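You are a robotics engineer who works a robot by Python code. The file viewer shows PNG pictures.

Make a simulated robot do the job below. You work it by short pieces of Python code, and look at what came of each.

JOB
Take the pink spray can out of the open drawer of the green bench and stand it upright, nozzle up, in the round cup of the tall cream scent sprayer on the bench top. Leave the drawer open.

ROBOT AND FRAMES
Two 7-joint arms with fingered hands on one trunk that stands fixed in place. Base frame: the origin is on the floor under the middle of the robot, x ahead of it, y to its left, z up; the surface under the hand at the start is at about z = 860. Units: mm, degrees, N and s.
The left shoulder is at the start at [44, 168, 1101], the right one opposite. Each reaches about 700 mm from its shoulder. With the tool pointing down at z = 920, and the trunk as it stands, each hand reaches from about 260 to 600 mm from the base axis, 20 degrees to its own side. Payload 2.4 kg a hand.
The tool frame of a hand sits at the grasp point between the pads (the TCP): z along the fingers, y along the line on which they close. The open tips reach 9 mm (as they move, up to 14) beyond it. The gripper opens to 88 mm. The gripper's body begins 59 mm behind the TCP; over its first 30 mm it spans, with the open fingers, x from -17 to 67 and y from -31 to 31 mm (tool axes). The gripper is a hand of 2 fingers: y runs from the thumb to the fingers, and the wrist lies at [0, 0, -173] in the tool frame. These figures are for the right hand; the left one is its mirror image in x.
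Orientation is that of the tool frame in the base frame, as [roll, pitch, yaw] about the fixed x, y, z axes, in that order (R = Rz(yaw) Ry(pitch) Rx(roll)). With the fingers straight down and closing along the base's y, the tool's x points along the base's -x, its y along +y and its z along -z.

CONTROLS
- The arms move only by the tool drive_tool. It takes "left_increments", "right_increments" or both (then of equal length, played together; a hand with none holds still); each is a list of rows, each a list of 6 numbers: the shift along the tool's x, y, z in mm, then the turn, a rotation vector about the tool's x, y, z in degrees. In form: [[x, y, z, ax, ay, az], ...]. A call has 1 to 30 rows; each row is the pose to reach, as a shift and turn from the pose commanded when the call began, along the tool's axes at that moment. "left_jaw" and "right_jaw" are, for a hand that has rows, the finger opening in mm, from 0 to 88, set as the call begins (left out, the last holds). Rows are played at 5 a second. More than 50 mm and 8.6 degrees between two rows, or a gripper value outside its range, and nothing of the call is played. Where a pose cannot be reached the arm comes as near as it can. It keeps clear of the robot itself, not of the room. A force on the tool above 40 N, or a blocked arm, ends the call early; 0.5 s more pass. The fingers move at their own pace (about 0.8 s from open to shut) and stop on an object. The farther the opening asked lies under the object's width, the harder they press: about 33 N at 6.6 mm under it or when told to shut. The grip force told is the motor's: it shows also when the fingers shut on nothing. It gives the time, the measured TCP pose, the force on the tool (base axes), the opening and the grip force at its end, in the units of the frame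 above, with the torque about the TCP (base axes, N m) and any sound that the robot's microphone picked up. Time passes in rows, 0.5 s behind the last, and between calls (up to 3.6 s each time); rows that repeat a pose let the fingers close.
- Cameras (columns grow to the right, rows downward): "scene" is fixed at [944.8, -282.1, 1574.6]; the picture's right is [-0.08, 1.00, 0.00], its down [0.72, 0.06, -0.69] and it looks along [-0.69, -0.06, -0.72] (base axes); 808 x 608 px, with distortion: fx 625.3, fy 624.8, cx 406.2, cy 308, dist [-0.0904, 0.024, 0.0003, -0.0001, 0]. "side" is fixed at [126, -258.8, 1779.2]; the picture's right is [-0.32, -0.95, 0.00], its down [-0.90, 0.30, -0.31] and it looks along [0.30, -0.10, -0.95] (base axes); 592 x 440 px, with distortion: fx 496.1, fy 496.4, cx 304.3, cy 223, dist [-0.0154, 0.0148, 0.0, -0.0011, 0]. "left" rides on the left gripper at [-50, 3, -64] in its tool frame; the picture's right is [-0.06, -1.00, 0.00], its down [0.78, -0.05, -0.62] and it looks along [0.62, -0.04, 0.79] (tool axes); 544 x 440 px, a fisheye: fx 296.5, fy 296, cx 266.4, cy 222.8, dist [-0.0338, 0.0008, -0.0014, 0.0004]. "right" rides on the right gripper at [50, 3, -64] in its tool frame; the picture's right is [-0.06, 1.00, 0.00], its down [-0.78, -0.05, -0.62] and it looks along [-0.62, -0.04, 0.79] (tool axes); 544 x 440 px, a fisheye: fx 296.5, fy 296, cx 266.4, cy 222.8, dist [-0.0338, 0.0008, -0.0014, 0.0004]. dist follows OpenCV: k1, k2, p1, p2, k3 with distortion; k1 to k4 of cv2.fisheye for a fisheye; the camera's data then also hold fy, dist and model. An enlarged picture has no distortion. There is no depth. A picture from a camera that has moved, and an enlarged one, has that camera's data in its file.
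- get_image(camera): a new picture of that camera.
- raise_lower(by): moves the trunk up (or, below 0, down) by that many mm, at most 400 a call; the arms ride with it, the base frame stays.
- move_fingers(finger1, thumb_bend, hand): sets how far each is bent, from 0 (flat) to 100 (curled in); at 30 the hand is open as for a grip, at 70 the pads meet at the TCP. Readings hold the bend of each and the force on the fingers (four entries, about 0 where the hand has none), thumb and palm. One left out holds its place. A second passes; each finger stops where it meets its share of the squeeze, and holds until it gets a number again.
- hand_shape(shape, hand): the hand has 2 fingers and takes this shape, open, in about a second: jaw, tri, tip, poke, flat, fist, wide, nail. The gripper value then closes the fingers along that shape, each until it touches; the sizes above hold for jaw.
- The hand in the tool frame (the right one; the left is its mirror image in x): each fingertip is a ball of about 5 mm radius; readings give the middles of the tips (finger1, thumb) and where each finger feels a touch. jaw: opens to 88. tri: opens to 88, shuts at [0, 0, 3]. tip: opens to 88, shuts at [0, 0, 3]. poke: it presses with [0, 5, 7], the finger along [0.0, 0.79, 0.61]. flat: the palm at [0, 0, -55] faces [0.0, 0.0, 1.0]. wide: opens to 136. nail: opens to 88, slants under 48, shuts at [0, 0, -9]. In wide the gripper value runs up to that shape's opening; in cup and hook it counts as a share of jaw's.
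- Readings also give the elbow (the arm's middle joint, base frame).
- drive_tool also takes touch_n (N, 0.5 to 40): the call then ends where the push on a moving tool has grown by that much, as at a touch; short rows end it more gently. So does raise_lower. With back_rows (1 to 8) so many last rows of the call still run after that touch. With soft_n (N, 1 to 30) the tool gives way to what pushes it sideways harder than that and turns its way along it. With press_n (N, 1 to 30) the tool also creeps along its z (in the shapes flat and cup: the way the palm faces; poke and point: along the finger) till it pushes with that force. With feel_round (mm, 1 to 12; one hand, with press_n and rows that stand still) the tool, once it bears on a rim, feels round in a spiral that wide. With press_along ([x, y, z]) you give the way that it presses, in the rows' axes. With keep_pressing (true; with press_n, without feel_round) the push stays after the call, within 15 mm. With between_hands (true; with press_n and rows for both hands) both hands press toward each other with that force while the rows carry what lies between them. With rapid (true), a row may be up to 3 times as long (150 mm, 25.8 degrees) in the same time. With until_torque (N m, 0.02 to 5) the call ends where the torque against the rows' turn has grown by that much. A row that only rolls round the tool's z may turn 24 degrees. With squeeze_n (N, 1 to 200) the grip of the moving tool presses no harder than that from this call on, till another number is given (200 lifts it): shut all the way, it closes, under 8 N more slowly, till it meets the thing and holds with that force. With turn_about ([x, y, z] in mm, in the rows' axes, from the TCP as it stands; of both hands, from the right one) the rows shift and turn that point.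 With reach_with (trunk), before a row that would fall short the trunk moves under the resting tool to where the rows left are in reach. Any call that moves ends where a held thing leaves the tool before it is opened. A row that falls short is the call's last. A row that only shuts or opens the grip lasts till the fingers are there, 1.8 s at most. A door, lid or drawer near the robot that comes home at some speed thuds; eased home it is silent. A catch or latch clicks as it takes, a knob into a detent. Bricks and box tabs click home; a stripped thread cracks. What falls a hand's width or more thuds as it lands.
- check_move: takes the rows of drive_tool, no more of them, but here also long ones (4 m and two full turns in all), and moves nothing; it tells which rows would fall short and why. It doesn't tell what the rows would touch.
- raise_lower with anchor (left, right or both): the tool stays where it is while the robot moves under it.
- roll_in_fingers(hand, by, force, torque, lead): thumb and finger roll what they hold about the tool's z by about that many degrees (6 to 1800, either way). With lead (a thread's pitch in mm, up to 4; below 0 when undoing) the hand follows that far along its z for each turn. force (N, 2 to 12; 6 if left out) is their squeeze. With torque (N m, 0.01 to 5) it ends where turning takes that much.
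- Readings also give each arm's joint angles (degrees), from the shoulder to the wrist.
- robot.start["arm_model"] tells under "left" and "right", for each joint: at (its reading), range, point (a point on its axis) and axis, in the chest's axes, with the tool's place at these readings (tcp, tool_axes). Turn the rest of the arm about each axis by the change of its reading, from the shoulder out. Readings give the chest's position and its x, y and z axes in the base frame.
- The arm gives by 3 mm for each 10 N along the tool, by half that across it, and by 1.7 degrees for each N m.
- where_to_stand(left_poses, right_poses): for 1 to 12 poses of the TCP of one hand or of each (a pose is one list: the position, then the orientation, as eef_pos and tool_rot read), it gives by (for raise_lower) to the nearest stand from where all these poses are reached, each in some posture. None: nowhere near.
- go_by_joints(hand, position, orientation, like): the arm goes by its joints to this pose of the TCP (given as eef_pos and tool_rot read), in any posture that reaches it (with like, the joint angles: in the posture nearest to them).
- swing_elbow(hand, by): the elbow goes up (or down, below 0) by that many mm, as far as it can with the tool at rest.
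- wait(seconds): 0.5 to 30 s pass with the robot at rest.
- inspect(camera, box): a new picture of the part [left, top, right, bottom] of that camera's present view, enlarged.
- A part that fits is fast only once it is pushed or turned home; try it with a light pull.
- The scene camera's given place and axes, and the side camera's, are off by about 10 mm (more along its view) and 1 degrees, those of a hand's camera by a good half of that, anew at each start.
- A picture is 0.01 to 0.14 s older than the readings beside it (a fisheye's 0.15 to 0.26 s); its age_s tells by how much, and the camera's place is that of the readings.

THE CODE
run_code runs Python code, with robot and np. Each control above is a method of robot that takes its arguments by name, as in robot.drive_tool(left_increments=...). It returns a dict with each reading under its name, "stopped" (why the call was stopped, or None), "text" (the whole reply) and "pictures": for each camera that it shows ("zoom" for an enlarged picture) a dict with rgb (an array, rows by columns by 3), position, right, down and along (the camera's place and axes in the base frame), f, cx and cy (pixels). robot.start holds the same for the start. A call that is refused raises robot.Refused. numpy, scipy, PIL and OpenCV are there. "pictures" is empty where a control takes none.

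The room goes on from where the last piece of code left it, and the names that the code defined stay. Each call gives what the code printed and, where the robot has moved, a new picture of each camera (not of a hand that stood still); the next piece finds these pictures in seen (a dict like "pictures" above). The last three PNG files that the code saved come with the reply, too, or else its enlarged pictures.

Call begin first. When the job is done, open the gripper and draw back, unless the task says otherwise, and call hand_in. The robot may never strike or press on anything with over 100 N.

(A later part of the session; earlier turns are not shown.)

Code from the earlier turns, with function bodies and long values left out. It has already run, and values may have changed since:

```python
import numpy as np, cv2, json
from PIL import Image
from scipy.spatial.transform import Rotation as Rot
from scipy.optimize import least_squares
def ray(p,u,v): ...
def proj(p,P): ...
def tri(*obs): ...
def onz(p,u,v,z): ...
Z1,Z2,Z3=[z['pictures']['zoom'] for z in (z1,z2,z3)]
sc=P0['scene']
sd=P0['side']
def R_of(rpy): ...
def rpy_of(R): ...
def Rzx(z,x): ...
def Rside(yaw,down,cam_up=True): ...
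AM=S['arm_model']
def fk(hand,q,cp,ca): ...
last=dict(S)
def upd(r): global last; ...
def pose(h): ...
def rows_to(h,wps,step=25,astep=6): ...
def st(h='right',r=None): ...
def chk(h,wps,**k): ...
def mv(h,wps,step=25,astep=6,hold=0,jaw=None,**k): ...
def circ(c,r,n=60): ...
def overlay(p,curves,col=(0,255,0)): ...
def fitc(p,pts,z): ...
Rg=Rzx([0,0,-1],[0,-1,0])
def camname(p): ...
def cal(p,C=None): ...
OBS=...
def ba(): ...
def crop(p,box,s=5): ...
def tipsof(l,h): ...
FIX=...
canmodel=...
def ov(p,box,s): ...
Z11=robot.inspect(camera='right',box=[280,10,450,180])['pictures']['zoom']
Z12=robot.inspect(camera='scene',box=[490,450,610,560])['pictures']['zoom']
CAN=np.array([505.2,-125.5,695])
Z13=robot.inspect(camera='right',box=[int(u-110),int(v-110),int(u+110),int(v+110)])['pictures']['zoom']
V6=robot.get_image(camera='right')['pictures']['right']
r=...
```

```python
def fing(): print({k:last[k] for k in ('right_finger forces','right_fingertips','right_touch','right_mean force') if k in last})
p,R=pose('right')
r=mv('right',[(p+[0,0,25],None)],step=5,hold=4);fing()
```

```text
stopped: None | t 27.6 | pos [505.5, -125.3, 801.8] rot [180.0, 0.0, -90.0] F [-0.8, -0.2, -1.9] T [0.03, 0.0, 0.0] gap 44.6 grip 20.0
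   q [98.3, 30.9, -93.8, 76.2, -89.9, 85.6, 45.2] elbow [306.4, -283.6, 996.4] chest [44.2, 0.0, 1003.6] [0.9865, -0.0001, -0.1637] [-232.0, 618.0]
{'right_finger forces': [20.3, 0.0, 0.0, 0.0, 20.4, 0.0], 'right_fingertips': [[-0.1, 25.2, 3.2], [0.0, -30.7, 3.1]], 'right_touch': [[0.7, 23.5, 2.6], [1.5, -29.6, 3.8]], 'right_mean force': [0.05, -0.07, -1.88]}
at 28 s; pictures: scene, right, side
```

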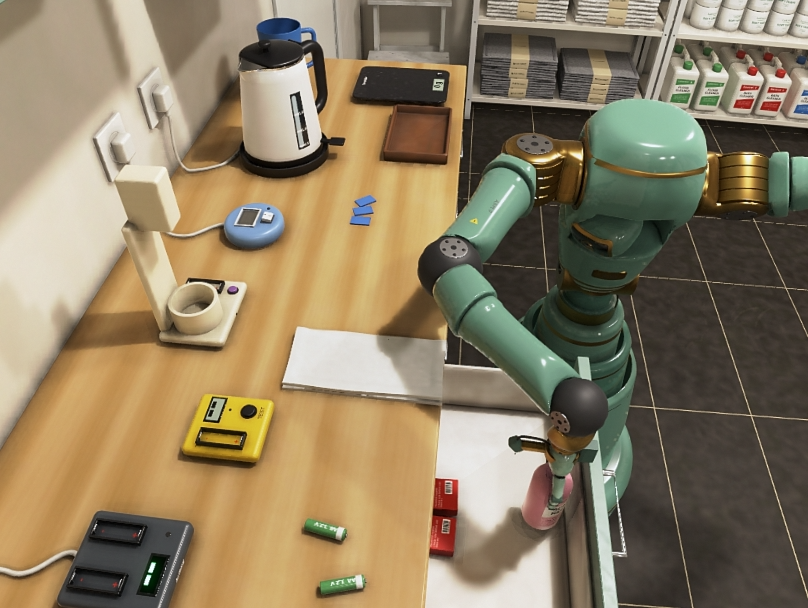

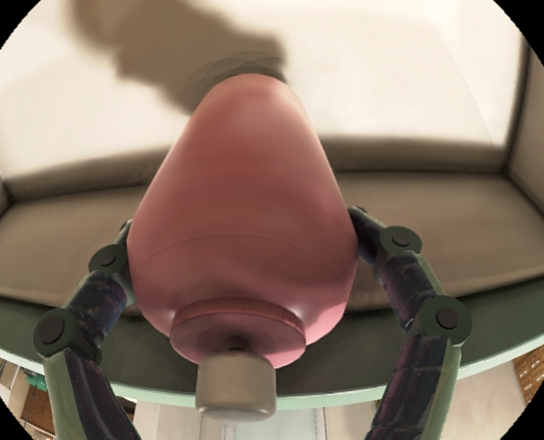

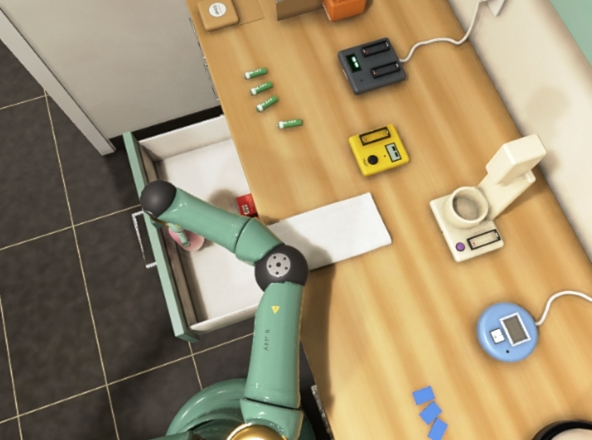

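```python
p,R=pose('right')
r=mv('right',[([500,-135,860],None),([470,-150,930],None)],step=12,hold=1);fing()
r=upd(robot.raise_lower(by=100));st();fing()
rng=np.array(AM['right']['range'])
def ik(p,R,q0,cp,ca,wq=0.02,ez=None):
    def res(q):
        pp,RR,pts=fk('right',q,cp,ca)
        o=[pp-p,np.degrees(Rot.from_matrix(R.T@RR).as_rotvec())*3,(q-q0)*wq]
        if ez is not None:o.append([(pts[3][2]-ez)*.05])
        return np.concatenate(o)
    s=least_squares(res,np.clip(q0,rng[:,0]+.1,rng[:,1]-.1),bounds=(rng[:,0],rng[:,1]))
    pp,RR,pts=fk('right',s.x,cp,ca)
    return s.x,np.linalg.norm(s.fun[:6]),pts
cp=np.array(last['chest position']);ca=last['chest axes'];q0=np.array(last['right_joint angles'])
for cu,dn in((True,15),(False,35)):
  for yaw in(-60,-75):
    print('--',cu,dn,yaw)
    q=q0.copy()
    xd=np.array([np.cos(np.radians(yaw)),np.sin(np.radians(yaw)),0])*(1 if cu else -1)
    if not cu: q[6]=140
    for P,RR in[([250,-500,945],Rzx([0,0,-1],xd)),([250,-500,940],Rside(yaw,60,cu)),([250,-500,935],Rside(yaw,dn,cu)),([331,-570,1000],Rside(yaw,dn,cu)),([331,-647,1000],Rside(yaw,dn,cu)),([331,-647,955],Rside(yaw,dn,cu))]:
        q,e,pts=ik(np.array(P),RR,q,cp,ca);print(P,q.round(),round(e,1),'elb',pts[3].round(),'wr',pts[5].round())
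```

```text
stopped: None | t 30.4 | pos [468.7, -149.2, 930.6] rot [180.0, 0.0, -90.0] F [-0.2, -0.2, -1.7] T [-0.03, 0.01, 0.01] gap 44.8 grip 20.3
   q [111.8, 38.5, -87.1, 86.0, -81.0, 101.2, 48.5] elbow [282.6, -315.0, 1052.7] chest [43.9, -0.2, 1003.6] [0.9865, 0.0, -0.1635] [-232.0, 618.0]
{'right_finger forces': [20.1, 0.0, 0.0, 0.0, 20.0, 0.0], 'right_fingertips': [[-0.1, 25.2, 3.2], [0.0, -30.7, 3.1]], 'right_touch': [[0.2, 24.6, 3.1], [0.7, -29.0, 2.5]], 'right_mean force': [0.05, -0.07, -1.88]}
stopped: None | t 32.2 | pos [468.9, -149.1, 1028.8] rot [-179.7, 0.0, -89.9] F [0.4, 0.1, -2.8] T [-0.04, 0.02, -0.04] gap 44.8 grip 20.1
   q [102.0, 35.4, -77.4, 80.4, -87.9, 106.5, 45.8] elbow [276.2, -301.5, 1133.3] chest [29.5, -0.4, 1099.4] [0.9948, 0.0, -0.1015] [-332.0, 518.0]
{'right_finger forces': [20.0, 0.0, 0.0, 0.0, 20.0, 0.0], 'right_fingertips': [[-0.1, 25.2, 3.2], [0.0, -30.7, 3.1]], 'right_touch': [[-0.1, 24.1, 3.4], [1.3, -28.8, 2.1]], 'right_mean force': [0.05, -0.07, -1.88]}
-- True 15 -60
[250, -500, 945] [ 98. 104. -88.  95. -90.  95. -39.] 0.0 elb [   8. -436. 1098.] wr [ 250. -500. 1118.]
[250, -500, 940] [  99.  115.  -94.  121. -119.   78.  -21.] 0.0 elb [ -44. -423. 1092.] wr [ 207. -425. 1090.]
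[250, -500, 935] [ -45.  147.  -36.  133. -164.   84.  101.] 17.6 elb [ 229. -327. 1219.] wr [ 184. -343.  973.]
[331, -570, 1000] [  -7.  129.  -37.  113. -164.   58.   55.] 7.6 elb [ 103. -387. 1247.] wr [ 255. -422. 1050.]
[331, -647, 1000] [  52.  104.  -66.   93. -164.   47.   10.] 9.4 elb [  23. -435. 1136.] wr [ 251. -504. 1056.]
[331, -647, 955] [ -12.  115.  -32.   90. -164.   46.   44.] 20.9 elb [  99. -418. 1186.] wr [ 267. -499. 1017.]
-- True 15 -75
[250, -500, 945] [ 98. 104. -88.  95. -90.  95. -24.] 0.0 elb [   8. -436. 1098.] wr [ 250. -500. 1118.]
[250, -500, 940] [  96.  110.  -92.  120. -121.   86.   -4.] 0.0 elb [ -23. -429. 1098.] wr [ 228. -416. 1090.]
[250, -500, 935] [ -11.  116.  -36.  132. -164.   94.   61.] 0.1 elb [  96. -417. 1191.] wr [ 207. -339.  980.]
[331, -570, 1000] [  -9.  120.  -25.  109. -152.   74.   44.] 0.0 elb [ 103. -405. 1215.] wr [ 288. -409. 1045.]
[331, -647, 1000] [ -11.  117.  -27.   91. -154.   58.   39.] 0.0 elb [ 101. -414. 1196.] wr [ 288. -486. 1045.]
[331, -647, 955] [ -21.  110.  -19.   88. -160.   61.   41.] 0.0 elb [ 106. -424. 1161.] wr [ 288. -486. 1000.]
-- False 35 -60
[250, -500, 945] [ 98. 104. -88.  95. -90.  95. 141.] 0.0 elb [   8. -436. 1098.] wr [ 250. -500. 1118.]
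[250, -500, 940] [  99.  115.  -94.  121. -119.   78.  159.] 0.0 elb [ -44. -423. 1092.] wr [ 207. -425. 1090.]
[250, -500, 935] [ 113.  122. -116.  133. -159.   75.  172.] 0.0 elb [ -70. -408. 1051.] wr [ 179. -377. 1034.]
[331, -570, 1000] [ 119.  104. -108.  107. -144.   72.  159.] 0.0 elb [  11. -435. 1074.] wr [ 260. -447. 1099.]
[331, -647, 1000] [ 119.  101. -108.   86. -138.   59.  147.] 0.0 elb [  25. -437. 1080.] wr [ 260. -524. 1099.]
[331, -647, 955] [ 117.  101. -116.   86. -142.   52.  156.] 0.0 elb [  26. -437. 1078.] wr [ 260. -524. 1054.]
-- False 35 -75
[250, -500, 945] [ 98. 104. -88.  95. -90.  95. 156.] 0.0 elb [   8. -436. 1098.] wr [ 250. -500. 1118.]
[250, -500, 940] [ 114.  111. -105.  120. -124.   92.  172.] 0.0 elb [ -22. -428. 1068.] wr [ 228. -416. 1090.]
[250, -500, 935] [ 139.  121. -133.  131. -164.   97.  172.] 1.4 elb [ -31. -408.  999.] wr [ 213. -364. 1036.]
[331, -570, 1000] [ 145.   99. -133.  104. -150.   88.  169.] 0.0 elb [  45. -437. 1069.] wr [ 294. -433. 1099.]
[331, -647, 1000] [ 146.   96. -134.   84. -146.   72.  160.] 0.0 elb [  55. -438. 1080.] wr [ 294. -510. 1099.]
[331, -647, 955] [ 142.   96. -141.   83. -147.   66.  169.] 0.0 elb [  55. -437. 1078.] wr [ 294. -510. 1054.]
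at 32 s; pictures: scene, right, left, side
```

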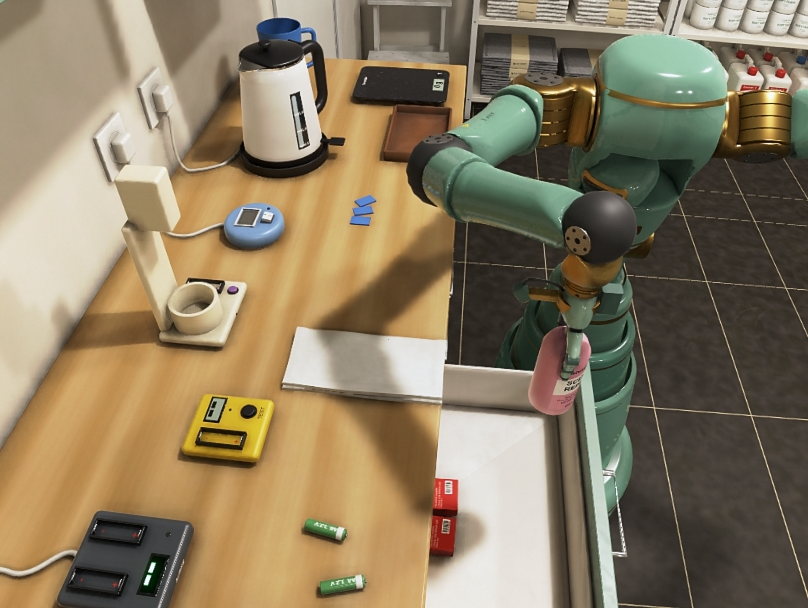

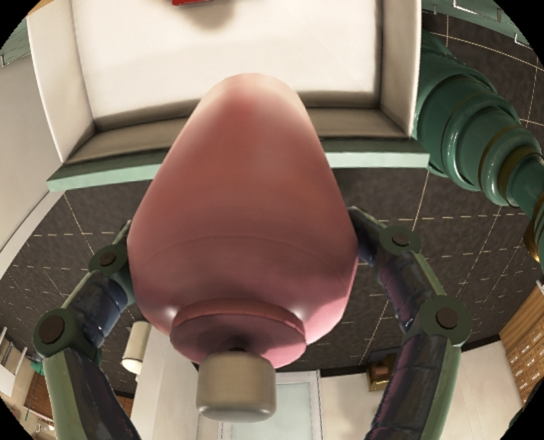

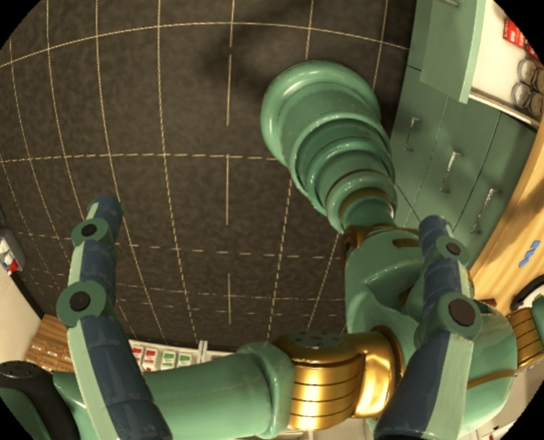

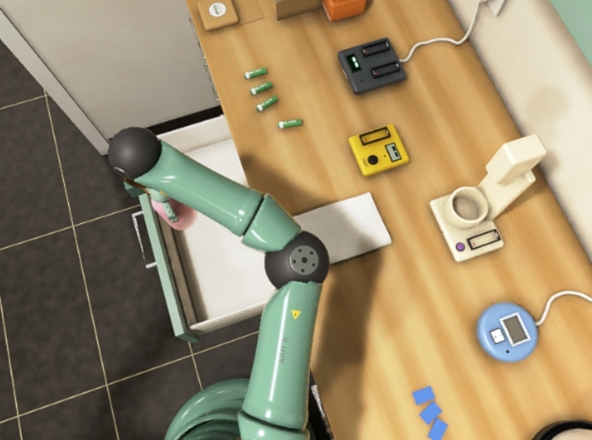

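```python
def best(P,R,q0,cp,ca):
    def res(q):
        pp,RR,pts=fk('right',q,cp,ca)
        m=np.minimum(q-rng[:,0],rng[:,1]-q)
        return np.concatenate([pp-P,np.degrees(Rot.from_matrix(R.T@RR).as_rotvec())*3,np.maximum(0,35-m)*.05,(q-q0)*.003,[max(0,1060-pts[3][2])*.02]])
    s=least_squares(res,np.clip(q0,rng[:,0]+.1,rng[:,1]-.1),bounds=(rng[:,0],rng[:,1]))
    pp,RR,pts=fk('right',s.x,cp,ca)
    return s.x,np.linalg.norm(s.fun[:6]),np.minimum(s.x-rng[:,0],rng[:,1]-s.x).min(),pts
for cu,dn in((False,45),(False,38),(True,15)):
  for P,yaws in(([260,-500,937],(-20,-40,-55)),([331,-647,955],(-50,-60,-70))):
    for yaw in yaws:
        q,e,m,pts=best(np.array(P),Rside(yaw,dn,cu),np.array([100,100,-95,100,-130,60,140 if not cu else -30.]),cp,ca)
        print(cu,dn,P,yaw,q.round(),round(e,1),'margin',round(m),'elb',pts[3].round())
print('kettle',tri((cal(sc),283,165),(cal(sd),575,450)),onz(cal(sc),285,160,862), onz(cal(sc),272,52,1060))
```

```text
False 45 [260, -500, 937] -20 [  76.  126.  -91.  119. -108.   27.  117.] 0.0 margin 21 elb [ -84. -401. 1144.]
False 45 [260, -500, 937] -40 [ 109.  125. -105.  126. -132.   59.  141.] 0.0 margin 18 elb [ -84. -402. 1061.]
False 45 [260, -500, 937] -55 [ 118.  121. -112.  128. -142.   75.  157.] 0.1 margin 15 elb [ -61. -411. 1044.]
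False 45 [331, -647, 955] -50 [ 100.   99.  -98.   78. -117.   48.  130.] 0.0 margin 42 elb [  30. -438. 1094.]
False 45 [331, -647, 955] -60 [ 117.   97. -113.   79. -127.   57.  143.] 0.0 margin 29 elb [  41. -438. 1085.]
False 45 [331, -647, 955] -70 [ 116.   94. -113.   78. -131.   63.  155.] 0.0 margin 17 elb [  57. -438. 1091.]
False 38 [260, -500, 937] -20 [  71.  128.  -93.  121. -129.   15.  137.] 0.0 margin 19 elb [ -86. -397. 1156.]
False 38 [260, -500, 937] -40 [ 111.  129. -110.  129. -143.   54.  146.] 0.1 margin 15 elb [ -95. -394. 1051.]
False 38 [260, -500, 937] -55 [ 118.  123. -116.  131. -152.   72.  162.] 0.1 margin 10 elb [ -69. -406. 1039.]
False 38 [331, -647, 955] -50 [ 113.  103. -111.   83. -129.   45.  137.] 0.0 margin 35 elb [  17. -436. 1079.]
False 38 [331, -647, 955] -60 [ 117.  100. -114.   84. -137.   53.  152.] 0.0 margin 20 elb [  30. -437. 1080.]
False 38 [331, -647, 955] -70 [ 114.   96. -114.   83. -140.   61.  163.] 0.1 margin 9 elb [  48. -438. 1088.]
True 15 [260, -500, 937] -20 [ 117.  141. -120.  121. -141.   11.  -61.] 0.1 margin 6 elb [-130. -356. 1016.]
True 15 [260, -500, 937] -40 [ 136.  147. -125.  130. -164.   41.  -46.] 9.7 margin 0 elb [-107. -333.  947.]
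True 15 [260, -500, 937] -55 [ 146.  147. -125.  132. -164.   60.  -47.] 34.9 margin 0 elb [ -79. -333.  923.]
True 15 [331, -647, 955] -50 [ 170.  131. -135.   90. -164.   40.  -58.] 0.9 margin 0 elb [  21. -384.  938.]
True 15 [331, -647, 955] -60 [ -15.  116.  -32.   90. -164.   46.   46.] 20.8 margin 0 elb [ 104. -416. 1189.]
True 15 [331, -647, 955] -70 [ -27.  120.  -27.   90. -162.   53.   58.] 0.1 margin 2 elb [ 133. -407. 1190.]
kettle (array([-111.1, -640.1,  863.5]), [11.9, 11.9]) [-125.4 -628.   862. ] [-185.2 -643.9 1060. ]
at 32 s; pictures: none, as the robot has not moved
```

```python
red=tri((cal(Z11),224,437),(cal(Z12),439,179));print(red)
for zz in (810,813): 
    a=onz(cal(Z11),224,437,zz)-onz(cal(Z11),269,406,818);b=onz(cal(Z12),439,179,zz)-onz(cal(Z12),415,153,818);print(a,b)
def xdir(a):return [np.cos(np.radians(a)),np.sin(np.radians(a)),0]
Rs=Rzx([0,0,-1],xdir(325))
wps=[([380,-330,1020],Rzx([0,0,-1],xdir(295))),([260,-500,1000],Rs)]
c=chk('right',wps,step=18,astep=4)
if 'every row' in c['text']:
    r=mv('right',wps,step=18,astep=4,hold=2);fing()
```

```text
(array([ 507.9, -117.3,  810.8]), [0.6, 0.6])
[ 3.   7.6 -8. ] [ 1.9  7.2 -8. ]
[ 4.2  6.5 -5. ] [ 3.6  6.5 -5. ]
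24 every row is in reach
right fingertips at the last pose, as now bent (base frame): [[243.0, -521.0, 1000.0], [276.0, -475.0, 1000.0]]
stopped: None | t 38.1 | pos [257.3, -501.0, 1001.1] rot [179.8, 0.2, -35.0] F [-0.2, 0.8, -2.0] T [0.02, 0.02, -0.03] gap 44.2 grip 19.7
   q [104.4, 100.0, -81.4, 91.9, -91.1, 107.5, -63.2] elbow [25.2, -436.8, 1101.9] chest [27.0, -0.1, 1102.4] [0.9952, 0.0001, -0.0982] [-332.0, 518.0]
{'right_finger forces': [19.1, 0.0, 0.0, 0.0, 19.2, 0.0], 'right_fingertips': [[-0.1, 25.2, 3.2], [0.0, -30.7, 3.1]], 'right_touch': [[0.4, 23.0, 2.8], [-0.1, -28.8, 2.9]], 'right_mean force': [0.02, -0.23, -1.84]}
at 38 s; pictures: scene, right, side
```

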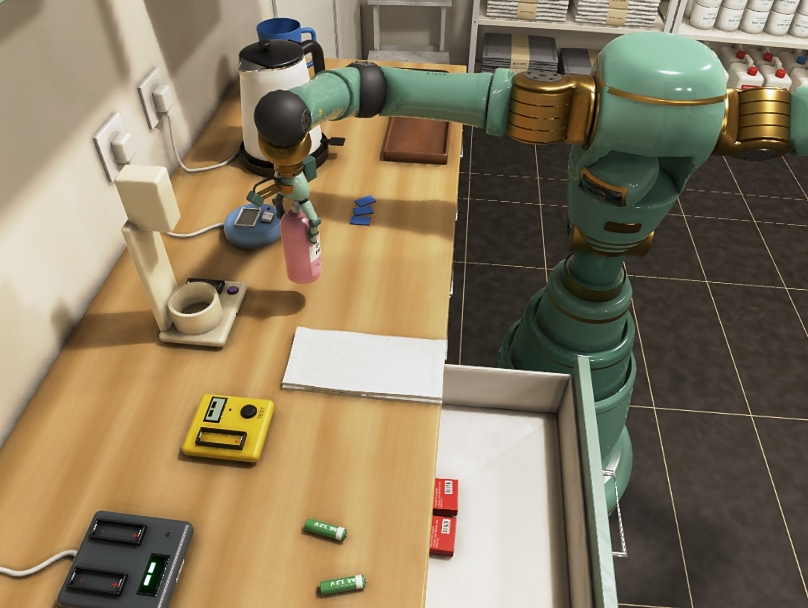

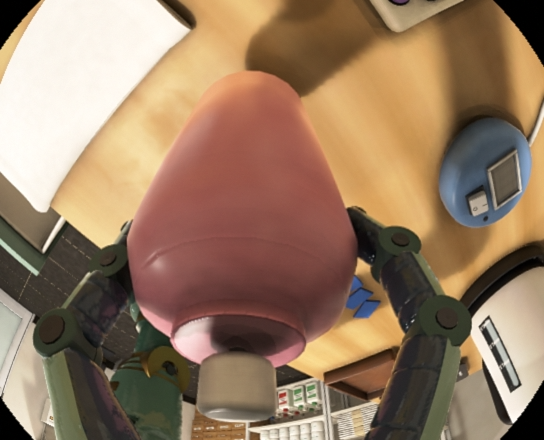

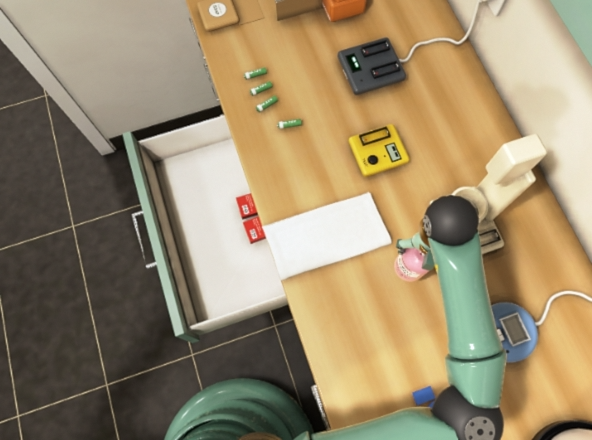

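```python
r=mv('right',[([260,-500,958],Rs)],step=10,hold=1)
r=mv('right',[([260,-500,934],Rs)],step=2,touch_n=2.5);fing()
r=upd(robot.wait(seconds=0.6));fing()
```

```text
stopped: None | t 39.4 | pos [260.2, -500.0, 959.3] rot [-179.9, -0.1, -35.1] F [-0.6, 0.5, -1.6] T [0.01, -0.01, 0.0] gap 44.2 grip 20.2
   q [100.1, 101.5, -86.9, 93.9, -90.4, 97.3, -62.5] elbow [18.4, -439.6, 1104.9] chest [27.0, -0.2, 1102.4] [0.9952, 0.0001, -0.0982] [-332.0, 518.0]
stopped: stopped in row 11 (right hand): the force on the tool changed by as much as was asked; the commanded pose now lies on the row's line, as far along as the tool got | t 42.0 | pos [261.8, -499.5, 942.9] rot [-179.9, -0.1, -35.1] F [-0.1, 0.1, -1.5] T [0.0, 0.02, -0.02] gap 44.1 grip 19.7
   q [98.4, 101.9, -88.8, 94.3, -90.3, 93.8, -62.5] elbow [16.2, -440.0, 1100.5] chest [26.9, -0.0, 1102.4] [0.9952, 0.0001, -0.0981] [-332.0, 518.0]
{'right_finger forces': [19.6, 0.0, 0.0, 0.1, 19.6, 0.1], 'right_fingertips': [[-0.1, 25.2, 3.2], [0.0, -30.7, 3.1]], 'right_touch': [[-0.1, 24.5, 2.4], [0.0, -28.9, 2.6]], 'right_mean force': [0.02, -0.23, -1.84]}
{'right_finger forces': [19.7, 0.0, 0.1, 0.0, 19.6, 0.0], 'right_fingertips': [[-0.1, 25.2, 3.2], [0.0, -30.7, 3.1]], 'right_touch': [[0.0, 23.8, 3.1], [1.4, -29.1, 2.4]], 'right_mean force': [0.24, -0.14, -1.01]}
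at 43 s; pictures: scene, right, side
```

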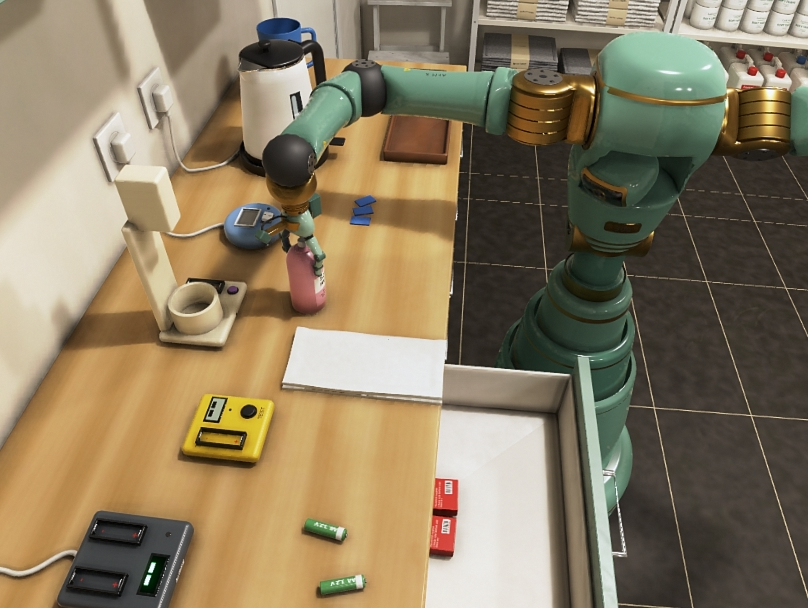

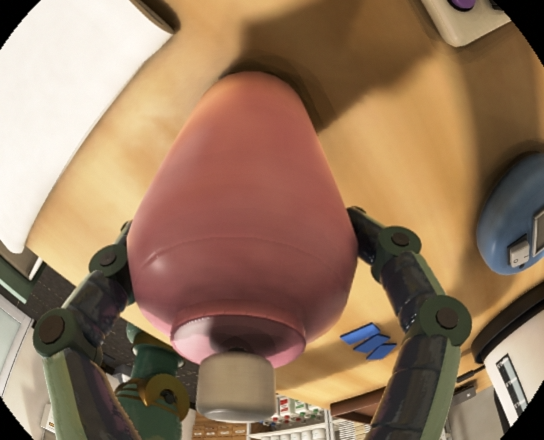

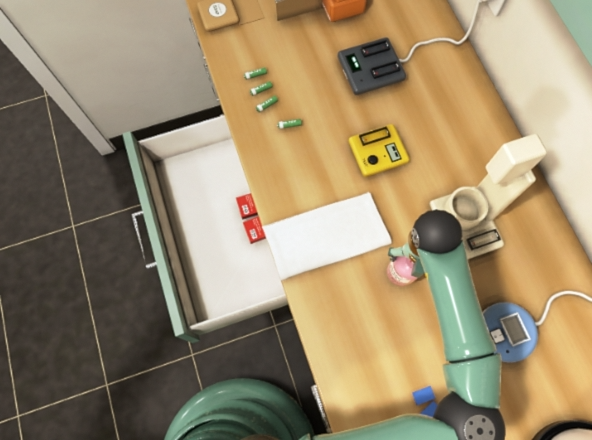

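```python
r=upd(robot.drive_tool(right_increments=[[0,0,0.7,0,0,0]]*3));st();fing()
r=upd(robot.drive_tool(right_increments=[[0]*6]*4,right_jaw=62));st()
r=upd(robot.drive_tool(right_increments=[[0]*6]*4,right_jaw=88));st()
p,R=pose('right')
r=mv('right',[(p+[0,0,80],None)],step=10,hold=3)
V7=robot.get_image(camera='right')['pictures']['right']
```

```text
stopped: None | t 43.3 | pos [261.8, -499.4, 942.8] rot [-179.9, -0.1, -35.1] F [0.8, -0.9, 0.1] T [0.0, 0.0, -0.01] gap 44.1 grip 20.1
   q [98.4, 101.9, -88.9, 94.3, -90.3, 93.7, -62.5] elbow [16.2, -440.0, 1100.5] chest [26.9, -0.0, 1102.4] [0.9952, 0.0001, -0.0981] [-332.0, 518.0]
{'right_finger forces': [19.7, 0.0, 0.0, 0.0, 19.7, 0.0], 'right_fingertips': [[-0.1, 25.2, 3.2], [0.0, -30.7, 3.1]], 'right_touch': [[-0.3, 23.8, 3.5], [-0.7, -29.0, 3.2]], 'right_mean force': [0.37, -0.54, -0.5]}
stopped: None | t 45.1 | pos [261.6, -498.7, 942.0] rot [-179.9, -0.1, -35.1] F [0.6, 0.4, -0.3] T [0.01, -0.01, -0.03] gap 61.8 grip 0.2
   q [98.3, 101.9, -89.0, 94.3, -90.2, 93.5, -62.5] elbow [16.2, -440.0, 1100.5] chest [26.8, 0.1, 1102.4] [0.9952, 0.0001, -0.098] [-332.0, 518.0]
stopped: None | t 46.5 | pos [261.6, -498.7, 942.0] rot [-179.9, -0.1, -35.1] F [0.3, 0.4, -0.6] T [0.0, -0.03, -0.01] gap 87.4 grip 0.0
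   q [98.3, 101.9, -89.0, 94.3, -90.2, 93.5, -62.5] elbow [16.2, -440.0, 1100.5] chest [26.8, 0.1, 1102.4] [0.9952, 0.0001, -0.098] [-332.0, 518.0]
stopped: None | t 48.8 | pos [262.2, -499.2, 1022.9] rot [-179.9, -0.1, -35.1] F [-1.2, -0.2, 0.6] T [-0.02, -0.01, -0.03] gap 87.4 grip 0.0
   q [102.0, 98.1, -75.2, 90.6, -90.7, 111.0, -62.6] elbow [33.2, -439.3, 1106.1] chest [26.9, 0.1, 1102.4] [0.9952, 0.0001, -0.0981] [-332.0, 518.0]
at 49 s; pictures: scene, right, side
```

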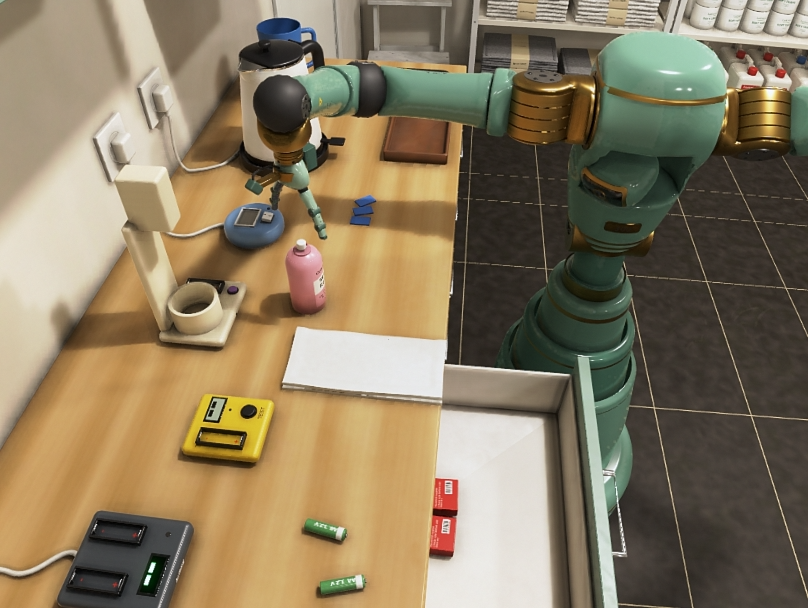

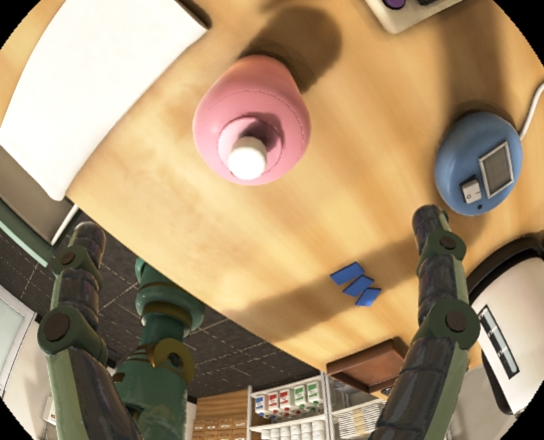

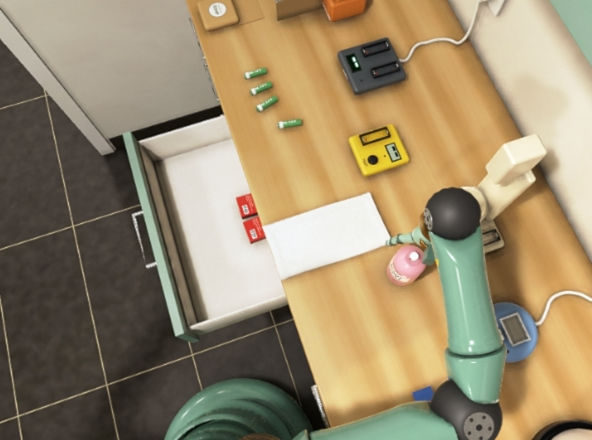

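```python
print(onz(cal(V7),247,161,983.5))
P=[262,-495,1030]
wps=[(P,Rzx([0,0,-1],xdir(a))) for a in(270,200,130)]
c=chk('right',wps,astep=8)
if 'every row' in c['text']:
    r=mv('right',wps,astep=8,hold=2)
    V8=robot.get_image(camera='right')['pictures']['right']
    u,v=proj(cal(V8),[331,-647,915])[0];print(u,v)
    Z14=robot.inspect(camera='right',box=[int(u-70),int(v-70),int(u+70),int(v+70)])['pictures']['zoom']
```

```text
[ 266.1 -499.7  983.5]
25 right hand would fall short: row 24, 25 (row 24: joint 7 at its end (1 is at the shoulder); short by 2.0 mm and 62.0 degrees; another posture of the arm reaches the last pose; with reach_with the robot looks for a place from which the rows are in reach)
right fingertips at the last pose, as now bent (base frame): [[298.0, -463.0, 1027.0], [223.0, -527.0, 1027.0]]
at 49 s; pictures: scene, side
```

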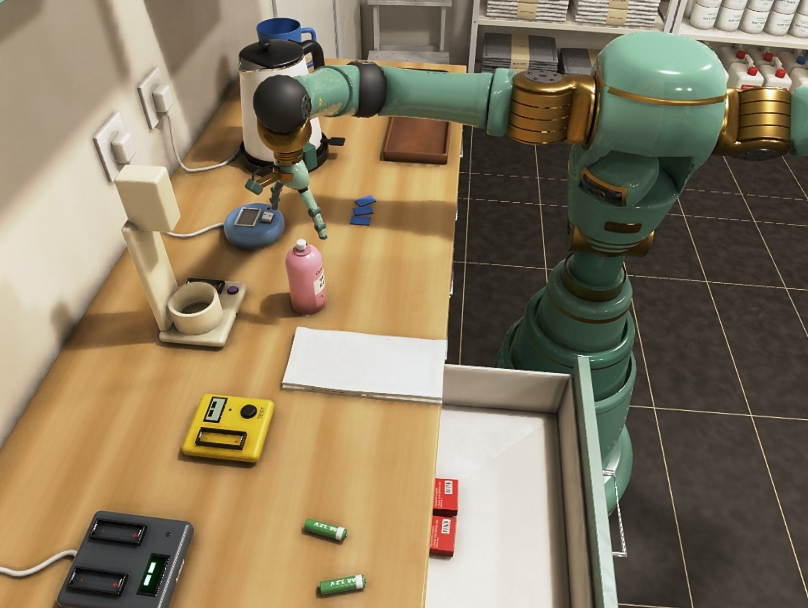

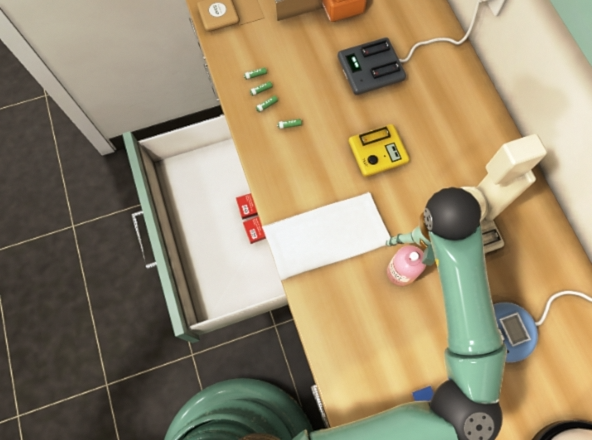

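```python
for a in (230,130):
    wps=[(P,Rzx([0,0,-1],xdir(a)))]
    c=chk('right',wps,astep=8)
    if 'every row' not in c['text']:break
    r=mv('right',wps,astep=8,hold=2)
else:
    V8=robot.get_image(camera='right')['pictures']['right']
    u,v=proj(cal(V8),[331,-647,915])[0];print(u,v)
    Z14=robot.inspect(camera='right',box=[int(u-70),int(v-70),int(u+70),int(v+70)])['pictures']['zoom']
```

```text
12 every row is in reach
right fingertips at the last pose, as now bent (base frame): [[223.0, -463.0, 1027.0], [299.0, -527.0, 1027.0]]
stopped: None | t 51.7 | pos [260.6, -495.7, 1029.8] rot [-180.0, 0.1, -130.1] F [-1.0, -0.2, 0.6] T [0.0, -0.03, -0.01] gap 87.4 grip 0.1
   q [96.3, 97.9, -68.0, 90.9, -89.6, 112.5, 33.1] elbow [31.4, -437.8, 1108.5] chest [27.8, -1.1, 1099.6] [0.995, 0.0001, -0.1004] [-332.0, 518.0]
13 every row is in reach
right fingertips at the last pose, as now bent (base frame): [[300.0, -463.0, 1027.0], [224.0, -526.0, 1027.0]]
stopped: None | t 54.8 | pos [261.5, -495.0, 1029.5] rot [-179.6, -0.2, 129.9] F [-0.5, -0.4, -0.2] T [-0.04, 0.0, -0.02] gap 87.4 grip 0.1
   q [90.5, 97.7, -63.0, 90.8, -89.1, 112.1, 133.5] elbow [31.9, -437.5, 1111.0] chest [27.8, -1.1, 1099.6] [0.9949, 0.0001, -0.1004] [-328.0, 522.0]
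222.6402225865969 291.7782154897758
at 55 s; pictures: scene, right, side, 102_zoom.png
```

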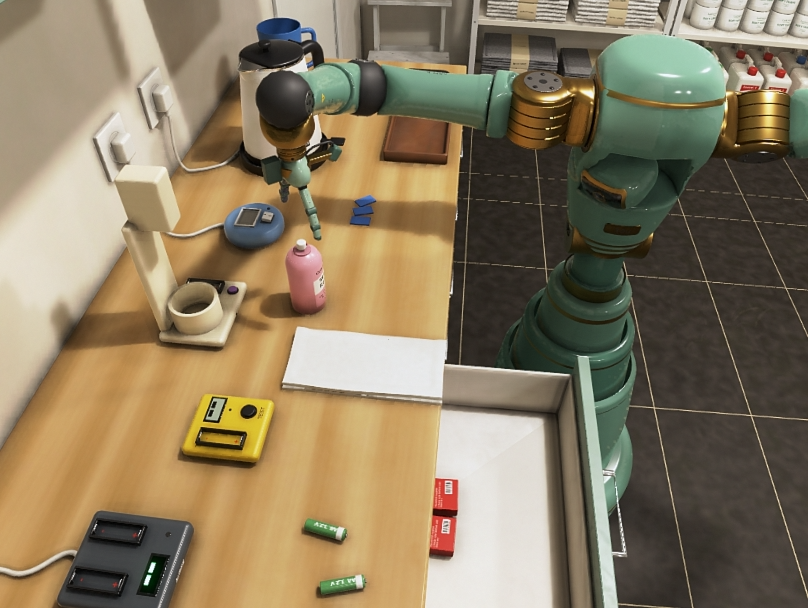

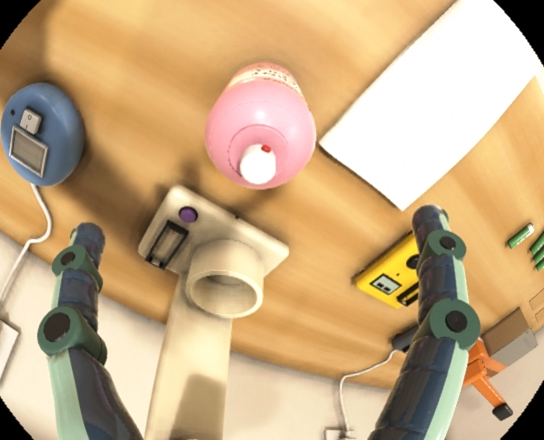

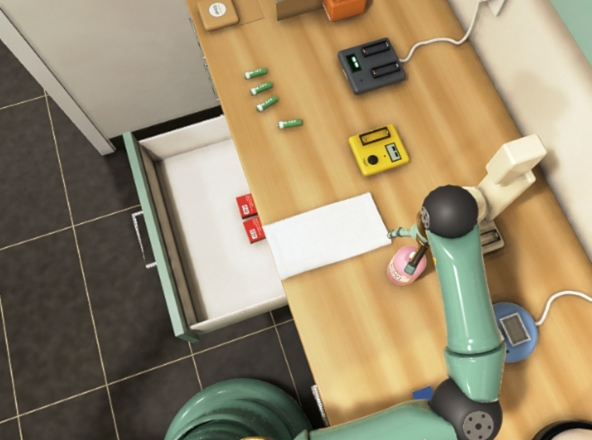

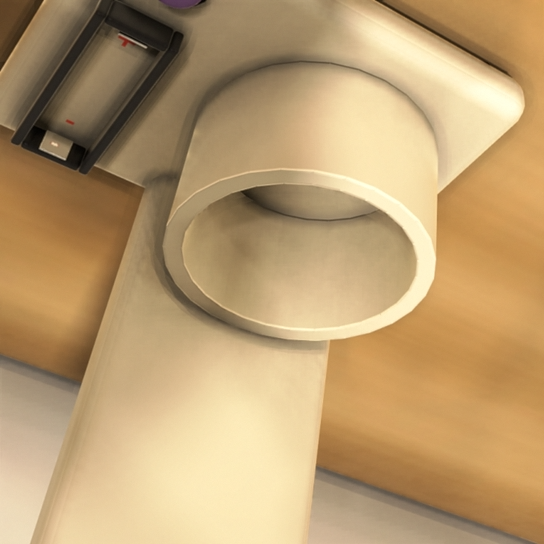

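```python
Rp=Rside(-55,38,False)
wps=[([290,-535,1040],Rside(-50,60,False)),([310,-570,1035],Rp)]
c=chk('right',wps,astep=5,step=15)
if 'every row' in c['text']:
    r=mv('right',wps,astep=5,step=15,hold=3)
    V9=robot.get_image(camera='right')['pictures']['right']
    u,v=proj(cal(V9),[331,-655,1058])[0];print(u,v)
    Z15=robot.inspect(camera='right',box=[int(u-80),int(v-80),int(u+80),int(v+80)])['pictures']['zoom']
    u,v=proj(cal(V9),[331,-647,920])[0];print(u,v)
    Z16=robot.inspect(camera='right',box=[int(u-70),max(0,int(v-70)),int(u+70),int(v+70)])['pictures']['zoom']
    Z17=robot.inspect(camera='scene',box=[100,100,340,320])['pictures']['zoom']
```

```text
12 every row is in reach
right fingertips at the last pose, as now bent (base frame): [[352.0, -543.0, 1034.0], [272.0, -600.0, 1034.0]]
stopped: None | t 57.9 | pos [311.3, -567.8, 1036.2] rot [179.5, 52.2, 125.0] F [0.6, -0.4, 0.5] T [0.01, 0.0, 0.03] gap 87.4 grip 0.0
   q [89.8, 109.3, -75.4, 109.5, -129.4, 68.6, 151.3] elbow [-18.6, -432.7, 1107.6] chest [28.7, 0.2, 1095.5] [0.9948, 0.0001, -0.1023] [-328.0, 522.0]
202.7324507528602 273.308639380008
203.71807574184794 40.36855199598412
at 58 s; pictures: scene, right, side, 107_zoom.png, 108_zoom.png, 109_zoom.png
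```

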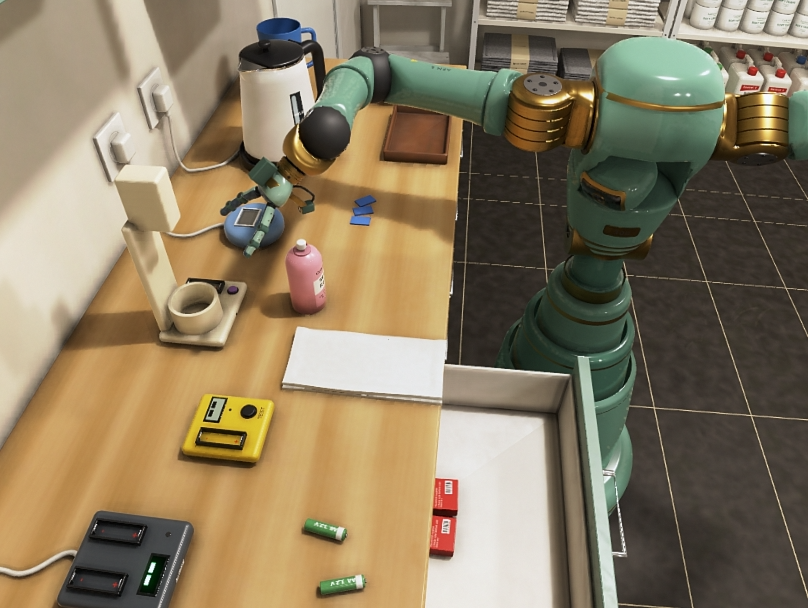

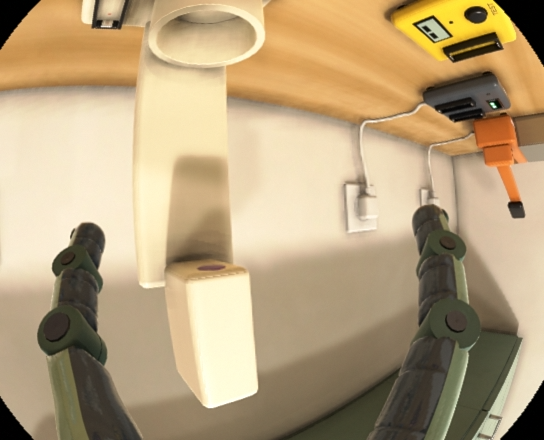

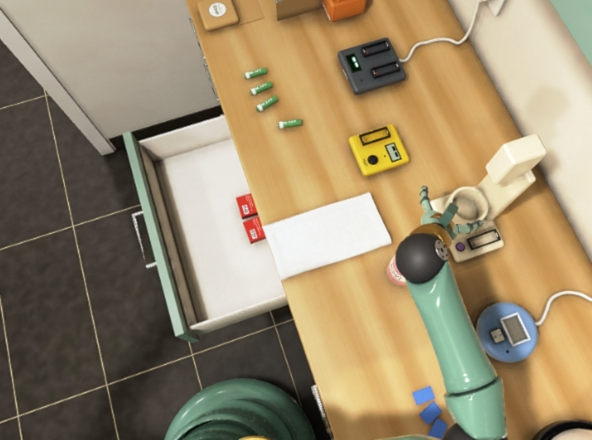

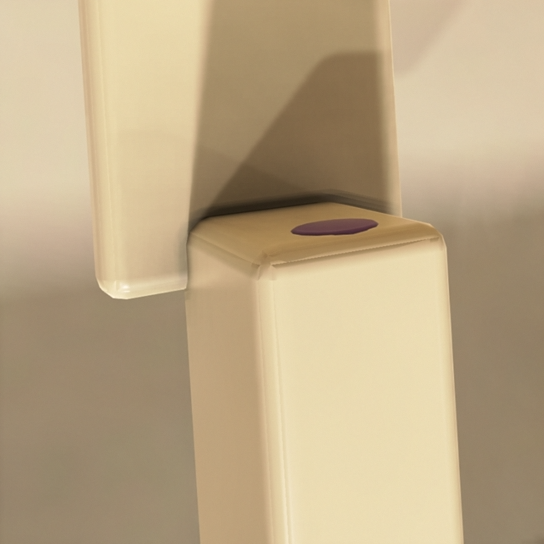

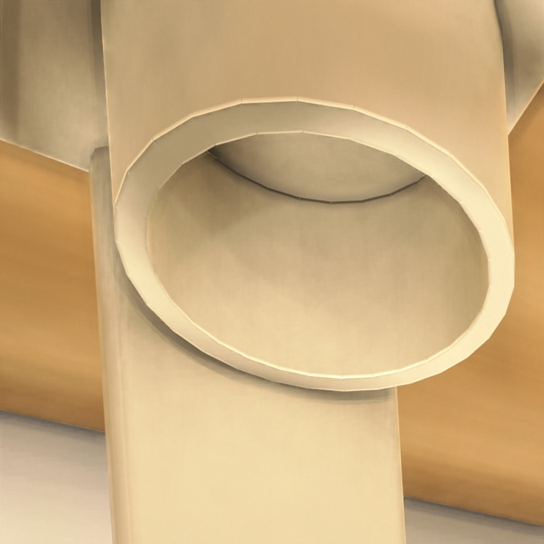

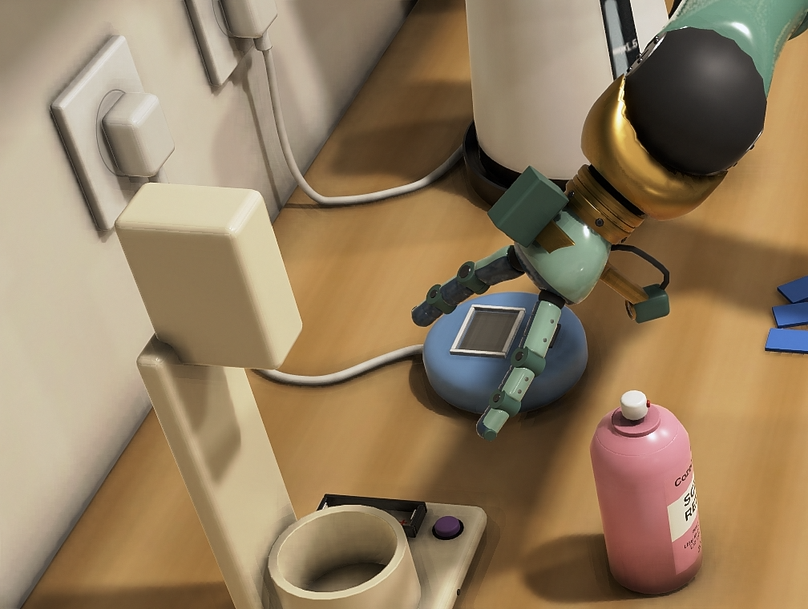

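```python
p9,R9=pose('right');T9=tipsof(last,'right')
FIX+= [(T9[0],Z17,487,429,6),(T9[1],Z17,421,316,6)]
OBS['button']+=[(V8,188,214),(Z17,448,525)]
OBS['cloth1']+=[(V8,320,143)];OBS['cloth4']+=[(V8,403,210)]
OBS['nozzle3']=[(V7,247,161),(V8,257,168),(Z17,633,398)]
OBS['h3']+=[(Z15,441,238)];OBS['h4']+=[(Z15,265,270)]
OBS['yknob']+=[(V9,476,15)]
ba()
rim={'in':[(Z14,[(182,250),(195,215),(235,192),(285,184),(335,191),(385,214),(412,245),(416,272),(400,302),(360,322),(305,328),(250,316),(205,290)]),
(Z16,[(146,240),(160,185),(205,150),(260,133),(305,132),(380,150),(440,186),(480,238),(489,280),(465,335),(410,368),(340,376),(270,362),(200,325),(160,280)]),
(Z1,[(355,443),(481,422),(425,390),(410,474)]),(Z3,[(197,245),(296,256),(245,205),(250,297)])],
'out':[(Z14,[(163,248),(178,208),(225,178),(290,168),(350,178),(405,207),(432,243),(435,277),(415,310),(370,334),(305,341),(240,325),(185,290)]),
(Z16,[(114,215),(140,155),(190,118),(243,99),(297,97),(358,108),(440,150),(495,205),(514,260),(505,315),(465,360),(400,386),(330,390),(260,373),(185,335),(130,275)]),
(Z1,[(346,445),(490,420),(425,384),(410,482)]),(Z3,[(189,245),(304,256),(245,197),(250,305)])]}
def rres(a,only=None):
    o=[]
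    for k,rr in(('in',a[3]),('out',a[4])):
        for i,(p,pts) in enumerate(rim[k]):
            if only is not None and i not in only:continue
            for u,v in pts:
                oo,d=ray(cal(p),u,v);Q=oo+d*(a[2]-oo[2])/d[2];o.append(np.hypot(Q[0]-a[0],Q[1]-a[1])-rr)
    return np.array(o)
for only in (None,[0,1],[2,3]):
    s=least_squares(lambda a:rres(a,only),[331,-647,920,31,36]);print(only,s.x.round(1),s.fun.std().round(2))
for i in range(4): print(i,fitc(cal(rim['out'][i][0]),rim['out'][i][1],919),fitc(cal(rim['in'][i][0]),rim['in'][i][1],919))
o,d=ray(cal(Z15),334,227);t=(-647-o[1])/d[1];print('pad',o+d*t)
for u,v in[(489,212),(527,167),(568,199),(525,246),(668,305),(640,322)]:
    o,d=ray(cal(Z17),u,v);ot=R9.T@(o-p9);dt=R9.T@d
    print([(ot+dt*(y-ot[1])/dt[1]).round() for y in(-12,12)])
```

```text
scene [ 0.22 -1.36 23.07  0.11 -0.37 -1.38]
side [ 1.74 -0.19  7.15  0.28 -0.14  0.55]
right [ 3.85 -4.53  9.36  0.13  0.17  0.12]
nozzle [ 555.1 -109.5  818.2] [0.6 0.9 1.5] [[3.7, -0.0], [-0.3, -0.9], [-0.6, -0.3], [-1.3, 0.9], [3.2, 1.6], [1.6, -11.1]]
floorfar [732.5 -80.3 694.6] [4.5 1.9 4.8] [[0.2, 0.7], [3.2, 1.6], [0.1, -2.0], [-0.1, -6.3]]
button [ 270.9 -614.2  880.9] [1.  1.6 2.1] [[0.1, -0.0], [0.3, 0.7], [0.2, -1.9], [0.4, 0.9], [0.5, 0.8]]
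cup [ 332.3 -648.7  918.2] [1.5 1.9 2.4] [[1.0, 0.1], [2.9, 1.1], [0.4, 2.3]]
h1 [ 348.3 -638.3 1133.9] [1.6 1.7 1.7] [[-1.4, -0.5], [-1.5, 1.0]]
h2 [ 316.9 -638.6 1131.7] [1.5 1.6 1.7] [[0.8, 0.3], [0.8, -0.6]]
h3 [ 348.5 -637.7 1057.6] [0.8 1.2 0.8] [[0.4, 1.1], [-0.7, -1.2], [-0.7, 0.3]]
h4 [ 316.8 -638.1 1058.2] [0.7 1.3 0.8] [[-0.5, -1.6], [-0.3, 0.8], [0.3, -0.3]]
cloth4 [ 434.4 -498.1  865.8] [1.7 1.4 2.5] [[-1.1, -1.1], [0.8, 0.5], [-2.6, -0.9], [-0.8, -0.5]]
cloth1 [ 323.8 -499.5  866.3] [1.  1.1 2.4] [[0.7, 0.2], [-0.5, 0.0], [0.5, -1.1], [-0.0, -0.4]]
cloth2 [ 324.9 -278.9  865.3] [1.  1.1 2. ] [[0.4, 0.1], [-0.1, -0.4], [-0.1, 0.3]]
handlefar [582.5 -25.7 777.1] [4.8 2.7 7. ] [[-0.3, 0.3], [-0.2, 0.1]]
yknob [ 489.6 -525.5  883.2] [1.6 1.2 1.7] [[0.6, 0.8], [-0.9, -0.3], [0.1, 1.1], [0.1, 0.5]]
nozzle2 [ 506.1 -124.2  818.1] [0.5 0.7 1.4] [[-0.3, 2.1], [-2.1, -0.5], [0.0, -0.8]]
nozzle3 [ 265.5 -497.9  981.8] [0.3 0.4 1.4] [[-0.2, 0.4], [-0.2, 0.0], [-2.8, 2.3]]
fix [-0.  -0.1]
fix [ 0.6 -0.8]
fix [-0.2  0.8]
fix [0.5 0.3]
fix [-5.2 -3.8]
fix [ 0.6 -0.2]
fix [1.  0.4]
fix [ 2.8 -3.7]
fix [-2.2 -1.8]
fix [-1.  -1.9]
fix [-0.9 -2.4]
None [ 332.8 -648.   919.6   30.4   35.6] 0.54
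[0, 1] [ 331.4 -645.1  922.    29.8   35. ] 0.45
[2, 3] [ 333.4 -647.5  920.1   30.5   35.5] 0.54
0 [ 333.3 -648.6   35.8] [ 333.  -648.7   30.3]
1 [ 332.9 -648.8   35.9] [ 332.7 -648.9   30.7]
2 [ 332.6 -648.7   35.3] [ 332.1 -648.9   30.6]
3 [ 333.7 -647.4   35.7] [ 333.5 -647.3   30.6]
pad [ 332.30344534 -647.         1054.41450322]
[array([-35., -12., -69.]), array([-51.,  12., -74.])]
[array([-35., -12., -97.]), array([ -51.,   12., -101.])]
[array([ -7., -12., -97.]), array([ -24.,   12., -101.])]
[array([ -7., -12., -66.]), array([-24.,  12., -71.])]
[array([ 82., -12., -83.]), array([ 62.,  12., -88.])]
[array([ 76., -12., -67.]), array([ 56.,  12., -72.])]
at 58 s; pictures: none, as the robot has not moved
```

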